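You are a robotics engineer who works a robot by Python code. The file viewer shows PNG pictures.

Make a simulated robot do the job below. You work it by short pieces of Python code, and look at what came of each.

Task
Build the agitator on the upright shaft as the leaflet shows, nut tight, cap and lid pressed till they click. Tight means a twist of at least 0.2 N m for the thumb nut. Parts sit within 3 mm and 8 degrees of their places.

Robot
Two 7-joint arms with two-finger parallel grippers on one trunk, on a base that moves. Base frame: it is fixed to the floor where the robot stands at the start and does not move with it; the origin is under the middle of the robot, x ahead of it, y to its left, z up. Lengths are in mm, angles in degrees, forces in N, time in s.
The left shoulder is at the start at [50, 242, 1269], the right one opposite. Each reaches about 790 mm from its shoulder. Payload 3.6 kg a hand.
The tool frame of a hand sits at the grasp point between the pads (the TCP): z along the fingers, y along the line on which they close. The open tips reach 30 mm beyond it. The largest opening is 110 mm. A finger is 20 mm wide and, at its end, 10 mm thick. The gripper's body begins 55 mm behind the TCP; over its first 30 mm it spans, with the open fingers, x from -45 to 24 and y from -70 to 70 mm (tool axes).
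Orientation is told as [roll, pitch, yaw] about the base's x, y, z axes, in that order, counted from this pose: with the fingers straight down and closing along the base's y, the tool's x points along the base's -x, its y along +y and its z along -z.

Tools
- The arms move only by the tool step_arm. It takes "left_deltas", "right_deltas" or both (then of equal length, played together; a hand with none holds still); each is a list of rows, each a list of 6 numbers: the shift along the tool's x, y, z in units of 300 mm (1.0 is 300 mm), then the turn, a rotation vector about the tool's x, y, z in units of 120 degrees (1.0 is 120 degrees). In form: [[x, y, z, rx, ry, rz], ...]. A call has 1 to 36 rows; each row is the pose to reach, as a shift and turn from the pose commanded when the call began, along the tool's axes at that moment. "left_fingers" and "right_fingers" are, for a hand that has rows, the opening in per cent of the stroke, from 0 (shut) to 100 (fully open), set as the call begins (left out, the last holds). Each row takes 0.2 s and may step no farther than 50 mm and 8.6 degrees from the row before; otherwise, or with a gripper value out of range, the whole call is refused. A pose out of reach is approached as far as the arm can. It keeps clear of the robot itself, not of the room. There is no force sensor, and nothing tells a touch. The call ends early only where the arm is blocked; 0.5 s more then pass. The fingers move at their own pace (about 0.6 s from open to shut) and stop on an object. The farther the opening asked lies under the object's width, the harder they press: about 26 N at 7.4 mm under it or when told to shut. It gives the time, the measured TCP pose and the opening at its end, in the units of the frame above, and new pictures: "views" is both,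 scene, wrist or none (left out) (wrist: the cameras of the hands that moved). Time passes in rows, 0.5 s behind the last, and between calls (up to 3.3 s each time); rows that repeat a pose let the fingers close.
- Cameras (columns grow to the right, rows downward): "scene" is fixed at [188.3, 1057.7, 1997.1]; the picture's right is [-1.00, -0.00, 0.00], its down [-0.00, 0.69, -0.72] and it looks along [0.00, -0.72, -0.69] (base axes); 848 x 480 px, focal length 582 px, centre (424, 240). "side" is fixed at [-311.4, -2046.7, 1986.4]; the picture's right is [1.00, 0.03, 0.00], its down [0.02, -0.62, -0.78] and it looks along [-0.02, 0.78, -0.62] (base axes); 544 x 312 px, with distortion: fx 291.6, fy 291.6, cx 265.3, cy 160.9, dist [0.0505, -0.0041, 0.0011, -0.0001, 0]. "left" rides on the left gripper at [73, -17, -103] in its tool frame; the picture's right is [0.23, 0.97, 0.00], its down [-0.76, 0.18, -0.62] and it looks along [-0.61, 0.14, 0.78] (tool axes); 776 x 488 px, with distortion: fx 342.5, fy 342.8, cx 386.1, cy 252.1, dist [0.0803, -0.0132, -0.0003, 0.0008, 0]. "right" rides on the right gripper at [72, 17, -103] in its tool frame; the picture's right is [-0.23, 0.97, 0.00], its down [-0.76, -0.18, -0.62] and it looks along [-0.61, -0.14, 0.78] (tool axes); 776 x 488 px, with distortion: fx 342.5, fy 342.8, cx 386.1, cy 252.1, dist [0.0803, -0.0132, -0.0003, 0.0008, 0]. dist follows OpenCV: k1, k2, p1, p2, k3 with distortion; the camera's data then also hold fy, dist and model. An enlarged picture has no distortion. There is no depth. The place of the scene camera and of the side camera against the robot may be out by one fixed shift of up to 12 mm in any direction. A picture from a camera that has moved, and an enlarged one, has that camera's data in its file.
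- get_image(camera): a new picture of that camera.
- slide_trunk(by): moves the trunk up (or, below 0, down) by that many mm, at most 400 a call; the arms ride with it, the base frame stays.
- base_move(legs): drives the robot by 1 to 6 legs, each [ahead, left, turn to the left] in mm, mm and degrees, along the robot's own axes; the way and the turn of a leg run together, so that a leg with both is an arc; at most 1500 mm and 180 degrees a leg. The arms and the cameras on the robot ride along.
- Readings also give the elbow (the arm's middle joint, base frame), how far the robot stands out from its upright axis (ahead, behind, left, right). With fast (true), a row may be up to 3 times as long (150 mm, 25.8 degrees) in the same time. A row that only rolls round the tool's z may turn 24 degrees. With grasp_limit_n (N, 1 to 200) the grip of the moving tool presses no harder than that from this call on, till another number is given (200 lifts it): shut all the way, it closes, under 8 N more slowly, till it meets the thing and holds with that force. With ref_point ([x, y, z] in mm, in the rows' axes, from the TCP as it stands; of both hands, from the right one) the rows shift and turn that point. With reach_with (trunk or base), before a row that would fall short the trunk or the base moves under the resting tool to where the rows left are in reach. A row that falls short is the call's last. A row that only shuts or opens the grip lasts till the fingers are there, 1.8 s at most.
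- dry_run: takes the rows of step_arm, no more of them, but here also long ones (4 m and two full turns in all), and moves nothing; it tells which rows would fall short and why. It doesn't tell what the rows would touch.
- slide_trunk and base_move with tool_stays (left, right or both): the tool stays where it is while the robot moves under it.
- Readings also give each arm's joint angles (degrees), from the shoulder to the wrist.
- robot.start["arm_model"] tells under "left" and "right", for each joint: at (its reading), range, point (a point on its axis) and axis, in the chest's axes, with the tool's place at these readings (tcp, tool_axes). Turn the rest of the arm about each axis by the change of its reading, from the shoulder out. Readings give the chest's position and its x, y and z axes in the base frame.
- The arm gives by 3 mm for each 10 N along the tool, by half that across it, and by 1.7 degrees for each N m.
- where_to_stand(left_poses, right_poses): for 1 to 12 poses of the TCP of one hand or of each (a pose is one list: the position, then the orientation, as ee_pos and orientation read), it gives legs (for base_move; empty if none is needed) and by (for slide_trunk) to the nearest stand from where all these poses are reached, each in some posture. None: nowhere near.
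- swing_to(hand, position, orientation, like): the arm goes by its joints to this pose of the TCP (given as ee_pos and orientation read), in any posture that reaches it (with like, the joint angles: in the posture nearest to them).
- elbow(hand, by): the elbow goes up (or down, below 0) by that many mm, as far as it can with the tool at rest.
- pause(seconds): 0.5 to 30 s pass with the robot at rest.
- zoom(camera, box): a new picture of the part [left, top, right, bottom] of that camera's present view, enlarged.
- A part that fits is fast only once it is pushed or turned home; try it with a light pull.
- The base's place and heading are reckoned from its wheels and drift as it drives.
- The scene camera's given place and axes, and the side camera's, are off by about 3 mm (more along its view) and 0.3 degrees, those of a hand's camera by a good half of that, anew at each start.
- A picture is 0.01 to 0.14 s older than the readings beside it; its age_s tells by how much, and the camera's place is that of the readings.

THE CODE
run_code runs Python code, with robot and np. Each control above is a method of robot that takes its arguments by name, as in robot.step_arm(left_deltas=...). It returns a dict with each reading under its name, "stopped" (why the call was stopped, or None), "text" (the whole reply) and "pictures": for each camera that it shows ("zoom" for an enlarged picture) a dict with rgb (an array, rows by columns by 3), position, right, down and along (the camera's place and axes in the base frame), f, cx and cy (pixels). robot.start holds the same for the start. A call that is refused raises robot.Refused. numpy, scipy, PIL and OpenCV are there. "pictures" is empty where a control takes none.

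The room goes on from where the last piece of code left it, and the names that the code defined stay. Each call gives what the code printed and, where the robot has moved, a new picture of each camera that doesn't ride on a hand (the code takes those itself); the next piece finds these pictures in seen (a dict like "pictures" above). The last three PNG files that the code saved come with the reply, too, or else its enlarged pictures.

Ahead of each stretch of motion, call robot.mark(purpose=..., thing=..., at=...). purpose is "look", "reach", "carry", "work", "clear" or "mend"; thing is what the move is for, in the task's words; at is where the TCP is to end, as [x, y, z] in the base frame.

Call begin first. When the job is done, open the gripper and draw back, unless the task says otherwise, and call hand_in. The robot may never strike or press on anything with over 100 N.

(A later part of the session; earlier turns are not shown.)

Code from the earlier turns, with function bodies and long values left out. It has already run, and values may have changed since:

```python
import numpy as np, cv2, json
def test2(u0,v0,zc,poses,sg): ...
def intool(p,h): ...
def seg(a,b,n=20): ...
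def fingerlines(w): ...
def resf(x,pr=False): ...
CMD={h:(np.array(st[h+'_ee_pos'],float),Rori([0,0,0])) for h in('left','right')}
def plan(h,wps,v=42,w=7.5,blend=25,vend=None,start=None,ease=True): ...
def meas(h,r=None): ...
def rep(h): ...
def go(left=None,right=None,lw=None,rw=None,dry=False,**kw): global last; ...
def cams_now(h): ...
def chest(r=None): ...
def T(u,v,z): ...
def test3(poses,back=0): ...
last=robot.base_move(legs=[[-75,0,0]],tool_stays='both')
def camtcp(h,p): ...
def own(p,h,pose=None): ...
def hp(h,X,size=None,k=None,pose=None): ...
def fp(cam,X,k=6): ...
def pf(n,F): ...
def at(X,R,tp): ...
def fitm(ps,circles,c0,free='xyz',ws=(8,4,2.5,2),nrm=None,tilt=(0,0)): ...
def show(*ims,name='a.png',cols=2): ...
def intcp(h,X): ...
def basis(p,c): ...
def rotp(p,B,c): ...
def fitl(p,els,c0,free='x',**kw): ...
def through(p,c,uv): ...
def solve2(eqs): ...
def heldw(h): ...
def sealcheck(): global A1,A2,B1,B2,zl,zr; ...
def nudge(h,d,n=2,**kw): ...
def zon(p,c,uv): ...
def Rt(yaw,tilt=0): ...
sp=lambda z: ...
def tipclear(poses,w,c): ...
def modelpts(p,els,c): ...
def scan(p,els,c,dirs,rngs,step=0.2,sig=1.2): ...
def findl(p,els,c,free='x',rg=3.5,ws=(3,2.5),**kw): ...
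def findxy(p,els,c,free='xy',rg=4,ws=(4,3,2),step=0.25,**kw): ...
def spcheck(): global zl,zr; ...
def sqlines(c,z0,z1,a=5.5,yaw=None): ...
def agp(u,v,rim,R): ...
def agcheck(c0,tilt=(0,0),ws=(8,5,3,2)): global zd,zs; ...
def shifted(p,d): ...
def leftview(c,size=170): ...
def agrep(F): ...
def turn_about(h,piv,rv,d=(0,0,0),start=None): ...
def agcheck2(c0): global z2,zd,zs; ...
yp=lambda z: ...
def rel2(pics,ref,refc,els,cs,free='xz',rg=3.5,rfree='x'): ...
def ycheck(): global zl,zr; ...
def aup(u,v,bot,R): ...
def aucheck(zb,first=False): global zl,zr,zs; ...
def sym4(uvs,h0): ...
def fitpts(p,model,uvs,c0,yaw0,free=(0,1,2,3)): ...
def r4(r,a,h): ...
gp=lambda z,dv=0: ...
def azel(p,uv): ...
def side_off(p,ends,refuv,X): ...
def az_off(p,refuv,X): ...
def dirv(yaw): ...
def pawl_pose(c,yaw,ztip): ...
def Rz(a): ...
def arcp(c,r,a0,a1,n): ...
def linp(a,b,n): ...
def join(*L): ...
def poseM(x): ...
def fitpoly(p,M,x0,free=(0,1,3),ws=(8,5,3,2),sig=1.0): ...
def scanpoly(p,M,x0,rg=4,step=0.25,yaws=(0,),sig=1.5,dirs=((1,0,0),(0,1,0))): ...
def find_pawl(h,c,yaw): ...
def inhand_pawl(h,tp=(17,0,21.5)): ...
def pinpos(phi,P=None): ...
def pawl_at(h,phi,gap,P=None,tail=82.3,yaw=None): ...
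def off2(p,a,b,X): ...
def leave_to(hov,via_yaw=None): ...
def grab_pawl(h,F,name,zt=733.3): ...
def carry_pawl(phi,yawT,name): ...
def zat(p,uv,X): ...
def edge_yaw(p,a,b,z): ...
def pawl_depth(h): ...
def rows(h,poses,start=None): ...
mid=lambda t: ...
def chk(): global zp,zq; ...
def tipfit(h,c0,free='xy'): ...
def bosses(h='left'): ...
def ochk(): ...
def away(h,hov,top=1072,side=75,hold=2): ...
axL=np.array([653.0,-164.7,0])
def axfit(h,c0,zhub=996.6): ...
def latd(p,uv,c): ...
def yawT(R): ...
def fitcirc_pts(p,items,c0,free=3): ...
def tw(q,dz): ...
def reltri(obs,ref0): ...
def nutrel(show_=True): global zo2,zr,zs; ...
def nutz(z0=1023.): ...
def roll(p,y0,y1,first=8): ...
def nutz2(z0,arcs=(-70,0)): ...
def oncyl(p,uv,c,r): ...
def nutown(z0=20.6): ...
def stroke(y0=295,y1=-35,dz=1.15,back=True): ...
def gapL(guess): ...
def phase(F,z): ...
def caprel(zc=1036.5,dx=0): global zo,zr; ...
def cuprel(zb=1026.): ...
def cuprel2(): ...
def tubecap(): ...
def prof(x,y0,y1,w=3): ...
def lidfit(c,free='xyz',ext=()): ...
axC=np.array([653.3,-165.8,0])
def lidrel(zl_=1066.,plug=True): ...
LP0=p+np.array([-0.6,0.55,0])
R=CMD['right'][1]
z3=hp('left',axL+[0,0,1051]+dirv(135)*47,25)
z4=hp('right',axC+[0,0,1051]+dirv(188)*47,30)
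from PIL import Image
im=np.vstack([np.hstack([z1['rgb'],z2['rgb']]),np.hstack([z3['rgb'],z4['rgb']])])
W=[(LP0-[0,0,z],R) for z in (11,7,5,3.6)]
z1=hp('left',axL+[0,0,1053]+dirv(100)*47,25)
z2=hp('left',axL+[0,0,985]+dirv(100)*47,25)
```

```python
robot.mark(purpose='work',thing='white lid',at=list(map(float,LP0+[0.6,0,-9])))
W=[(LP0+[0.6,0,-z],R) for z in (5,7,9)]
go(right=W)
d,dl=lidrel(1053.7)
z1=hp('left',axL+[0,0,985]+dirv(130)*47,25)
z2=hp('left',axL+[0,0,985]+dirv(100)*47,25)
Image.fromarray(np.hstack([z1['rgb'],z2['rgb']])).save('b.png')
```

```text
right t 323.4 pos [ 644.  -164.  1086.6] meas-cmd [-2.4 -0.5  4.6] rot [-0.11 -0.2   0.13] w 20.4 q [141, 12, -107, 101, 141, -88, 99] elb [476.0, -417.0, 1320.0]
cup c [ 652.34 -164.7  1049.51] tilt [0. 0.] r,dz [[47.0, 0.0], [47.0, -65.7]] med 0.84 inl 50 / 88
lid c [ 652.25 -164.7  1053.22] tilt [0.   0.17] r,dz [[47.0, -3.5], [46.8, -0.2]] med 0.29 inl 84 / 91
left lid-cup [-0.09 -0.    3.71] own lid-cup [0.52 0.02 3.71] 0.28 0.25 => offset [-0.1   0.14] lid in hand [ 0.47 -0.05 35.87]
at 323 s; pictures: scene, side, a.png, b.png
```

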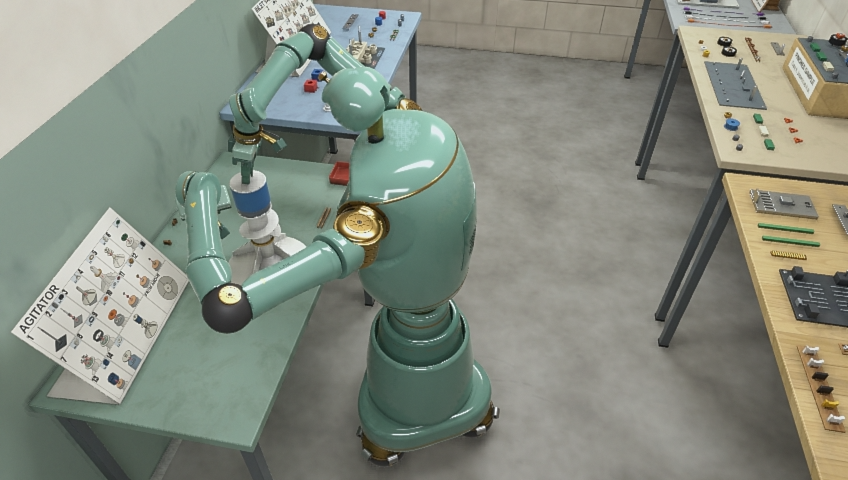

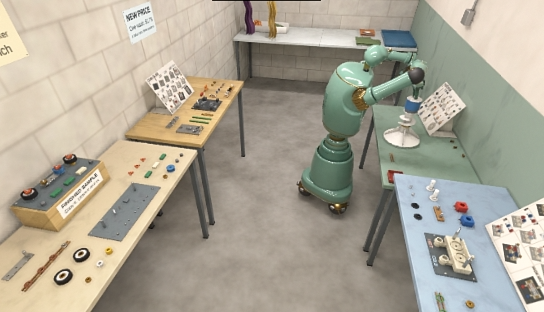

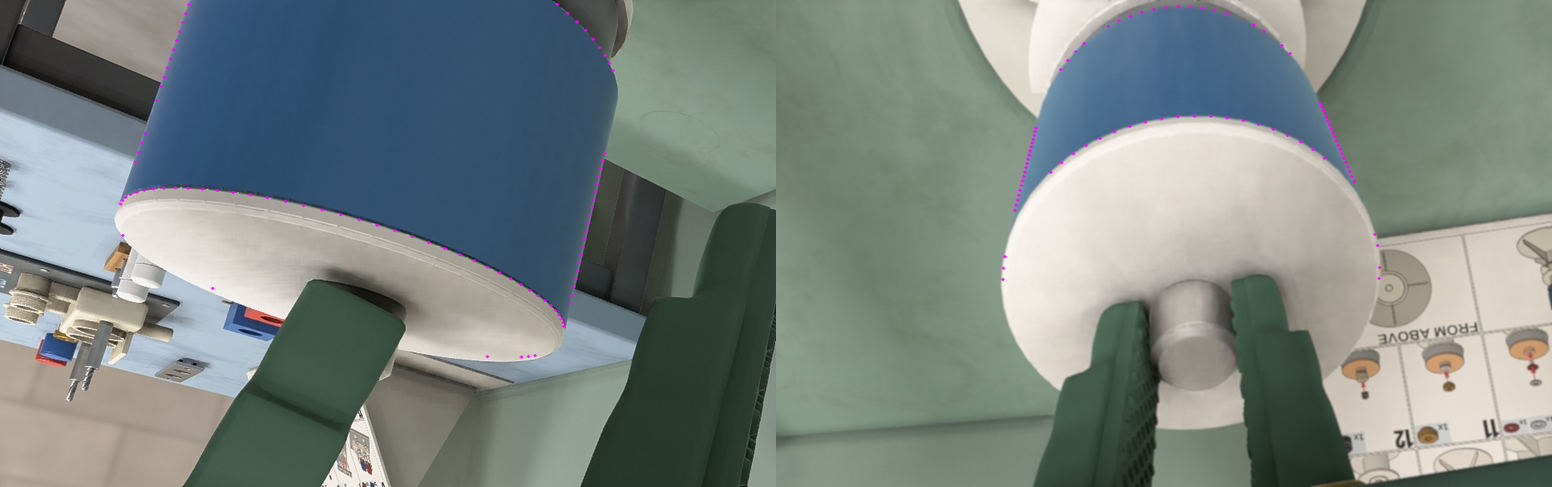

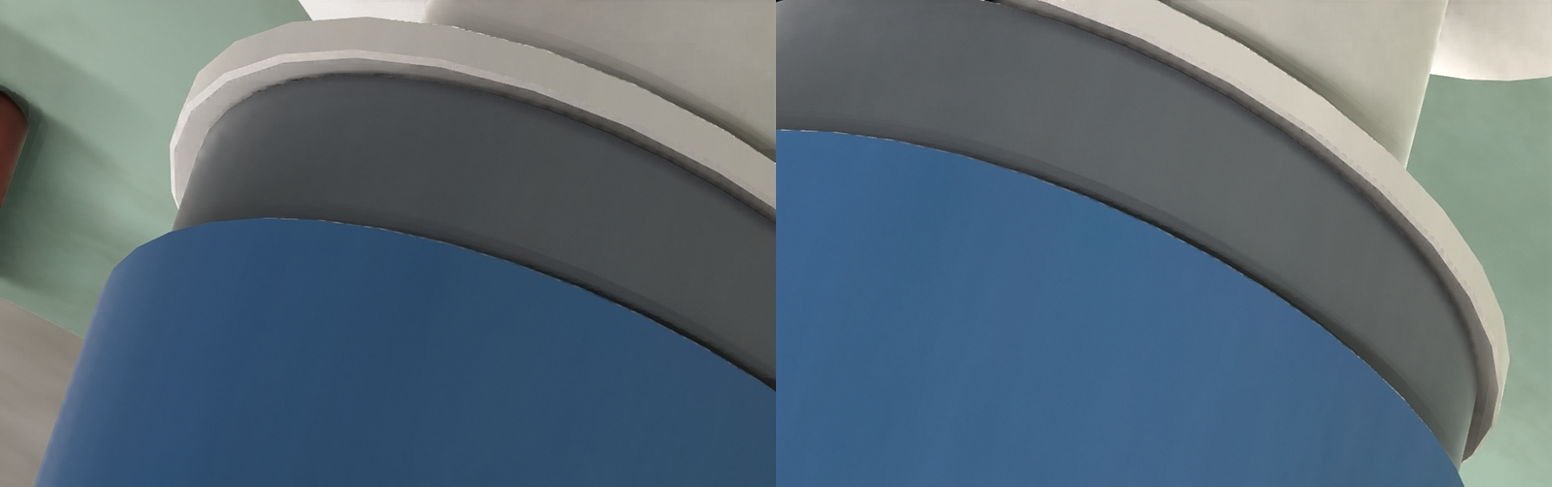

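```python
p0=LP0+[0.6,0,-6.3]
pe=T(0,-170,1140)
W=[(p0,R),(p0+[0,0,1],R)]+list(plan('right',[(p0+[0,0,45],R),(pe,R)],start=(p0+[0,0,1],R)))
print(pe,len(W)); print(np.round([w[0] for w in W],1))
go(right=W,dry=True)
```

```text
[ 623.08 -328.03 1140.  ] 10
[[ 646.4 -163.5 1084.7]
 [ 646.4 -163.5 1085.7]
 [ 646.3 -163.5 1100.5]
 [ 645.2 -171.6 1127.5]
 [ 640.1 -207.7 1132.5]
 [ 634.9 -244.3 1134.7]
 [ 629.8 -280.8 1137. ]
 [ 626.4 -304.3 1138.5]
 [ 624.4 -318.9 1139.4]
 [ 623.1 -328.  1140. ]]
10 rows every row is in reach
at 323 s; pictures: scene, side
```

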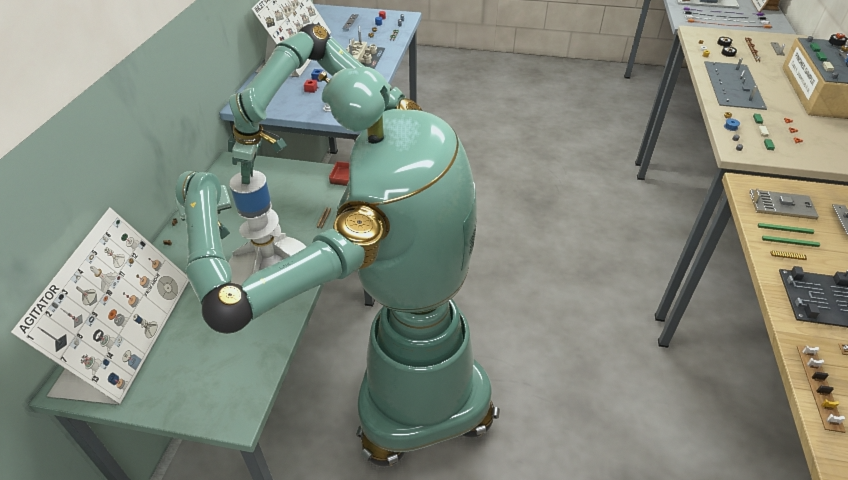

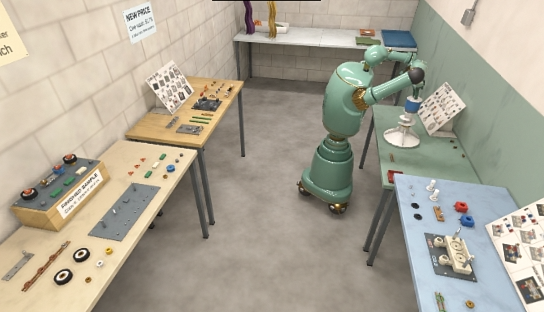

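```python
pe=T(0,-170,1150)
W=[(p0,R),(p0+[0,0,1],R)]+list(plan('right',[(p0+[0,0,58],R),(pe,R)],start=(p0+[0,0,1],R)))
robot.mark(purpose='clear',thing='white lid',at=list(map(float,pe)))
go(right=W,rw=46)
zo=hp('left',axL+[0,0,1040],105)
A=findl(zo,[dict(r=47,side=(-50,-6)),dict(r=47,dz=-65.7,arcs=[(-65,65)])],np.array([652.3,-164.7,1050.0]),'xz',rg=2); pf('cup',A)
els=[dict(r=47,dz=-3.5,arcs=[(-80,80)]),dict(r=46.8,dz=-0.2,arcs=[(92,150),(210,268)])]
B=findl(zo,els,np.array([652.3,-164.7,1053.5]),'xz',rg=3,ws=(4,3,2)); B=fitl(zo,els,B['c'],'xzb',ws=(3,2)); pf('lid',B)
full=robot.get_image(camera='left')['pictures']['left']['rgb']
s1=fp('scene',axL+[0,0,940],3.2); s2=fp('side',axL+[0,0,940],5)
show(zo['rgb'],full)
def rs(a,h=480): return np.array(Image.fromarray(a).resize((int(a.shape[1]*h/a.shape[0]),h)))
Image.fromarray(np.hstack([rs(s1['rgb']),rs(s2['rgb'])])).save('b.png')
```

```text
right t 326.0 pos [ 620.1 -329.3 1153.1] meas-cmd [-3.  -1.3  3.1] rot [-0.   -0.1  -0.05] w 45.7 q [149, 39, -108, 108, 150, -103, 88] elb [389.0, -541.0, 1310.0]
cup c [ 652.31 -164.7  1049.89] tilt [0. 0.] r,dz [[47.0, 0.0], [47.0, -65.7]] med 0.53 inl 75 / 93
lid c [ 652.06 -164.71 1053.61] tilt [0.   0.08] r,dz [[47.0, -3.5], [46.8, -0.2]] med 0.3 inl 88 / 93
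at 326 s; pictures: scene, side, a.png, b.png
```

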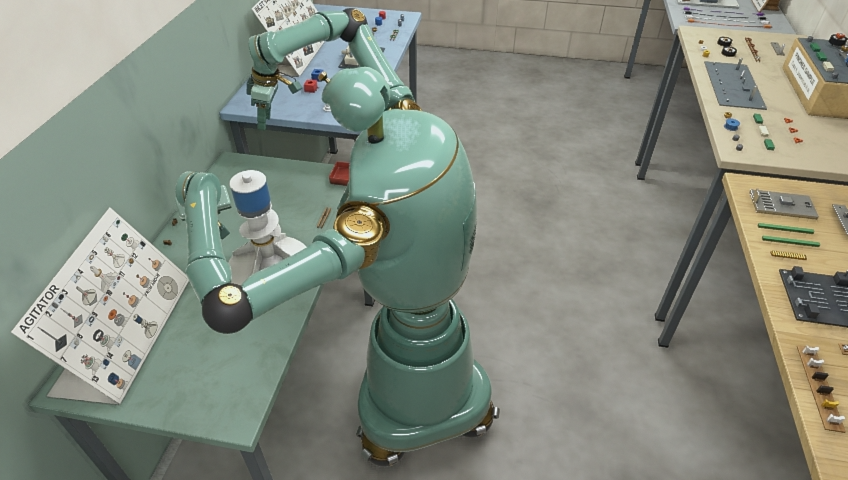

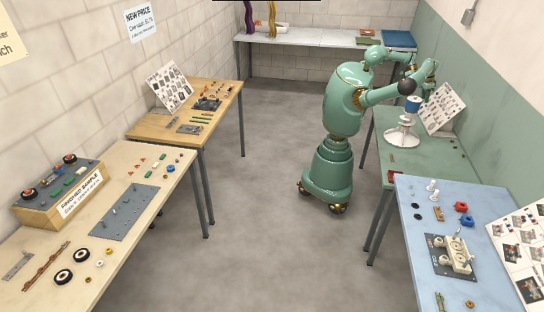

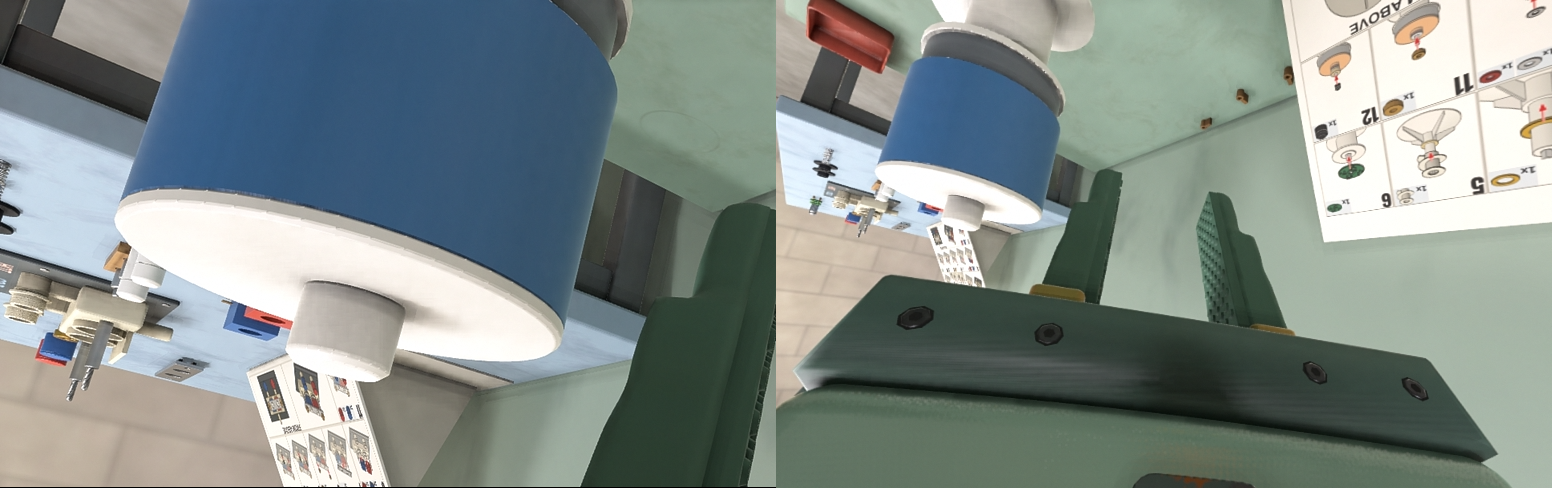

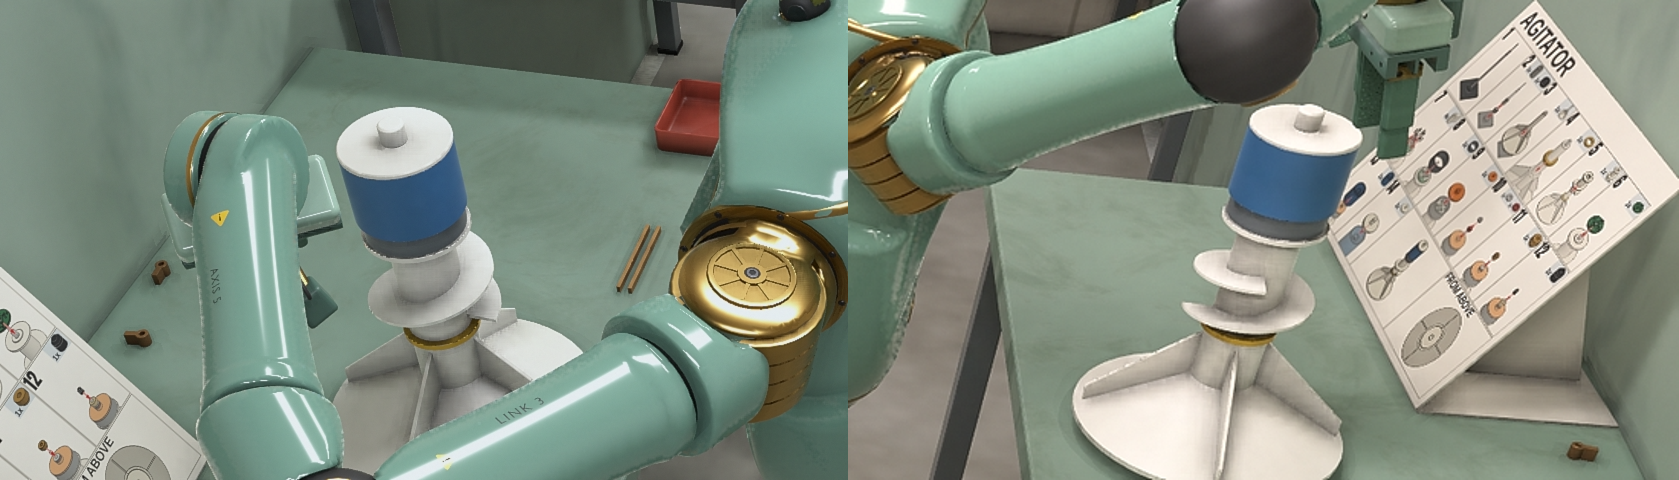

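```python
a=robot.zoom(camera='scene',box=[40,300,200,410])['pictures']['zoom']['rgb']
b=robot.zoom(camera='scene',box=[0,200,200,410])['pictures']['zoom']['rgb']
c=robot.get_image(camera='right')['pictures']['right']['rgb']
Image.fromarray(np.hstack([rs(a,560),rs(b,560)])).save('a.png')
Image.fromarray(c).save('b.png')
pl,Rl=meas('left')[:2]
tip=pl+Rl[:,2]*30
print('left tip distance from cup wall',np.hypot(*(tip-axL)[:2])-47)
```

```text
left tip distance from cup wall 109.38443457053455
at 326 s; pictures: a.png, b.png
```

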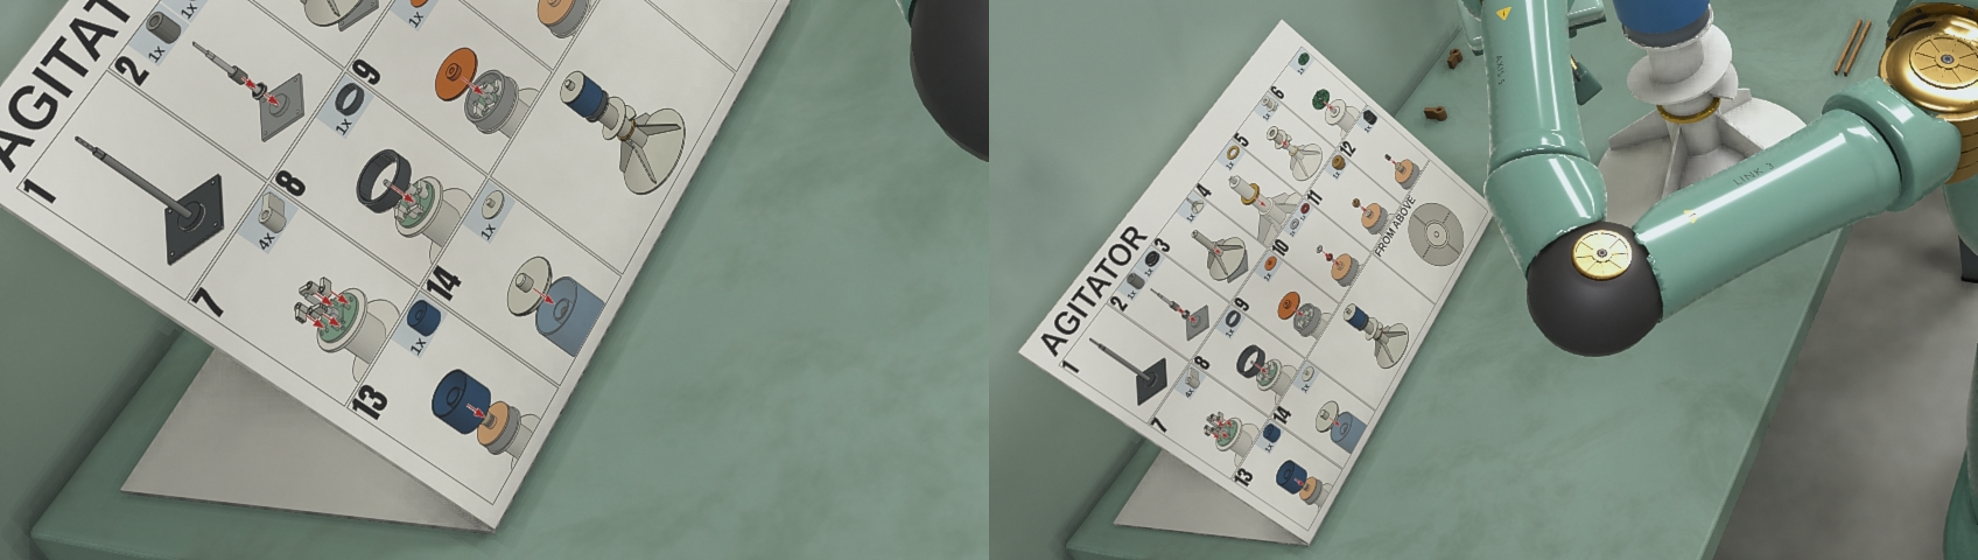

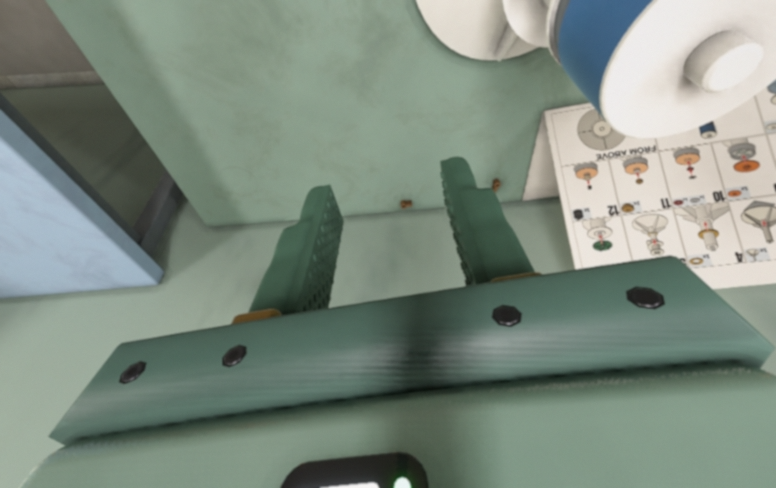

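Request:
hand_in()

```text
Handed in.
```

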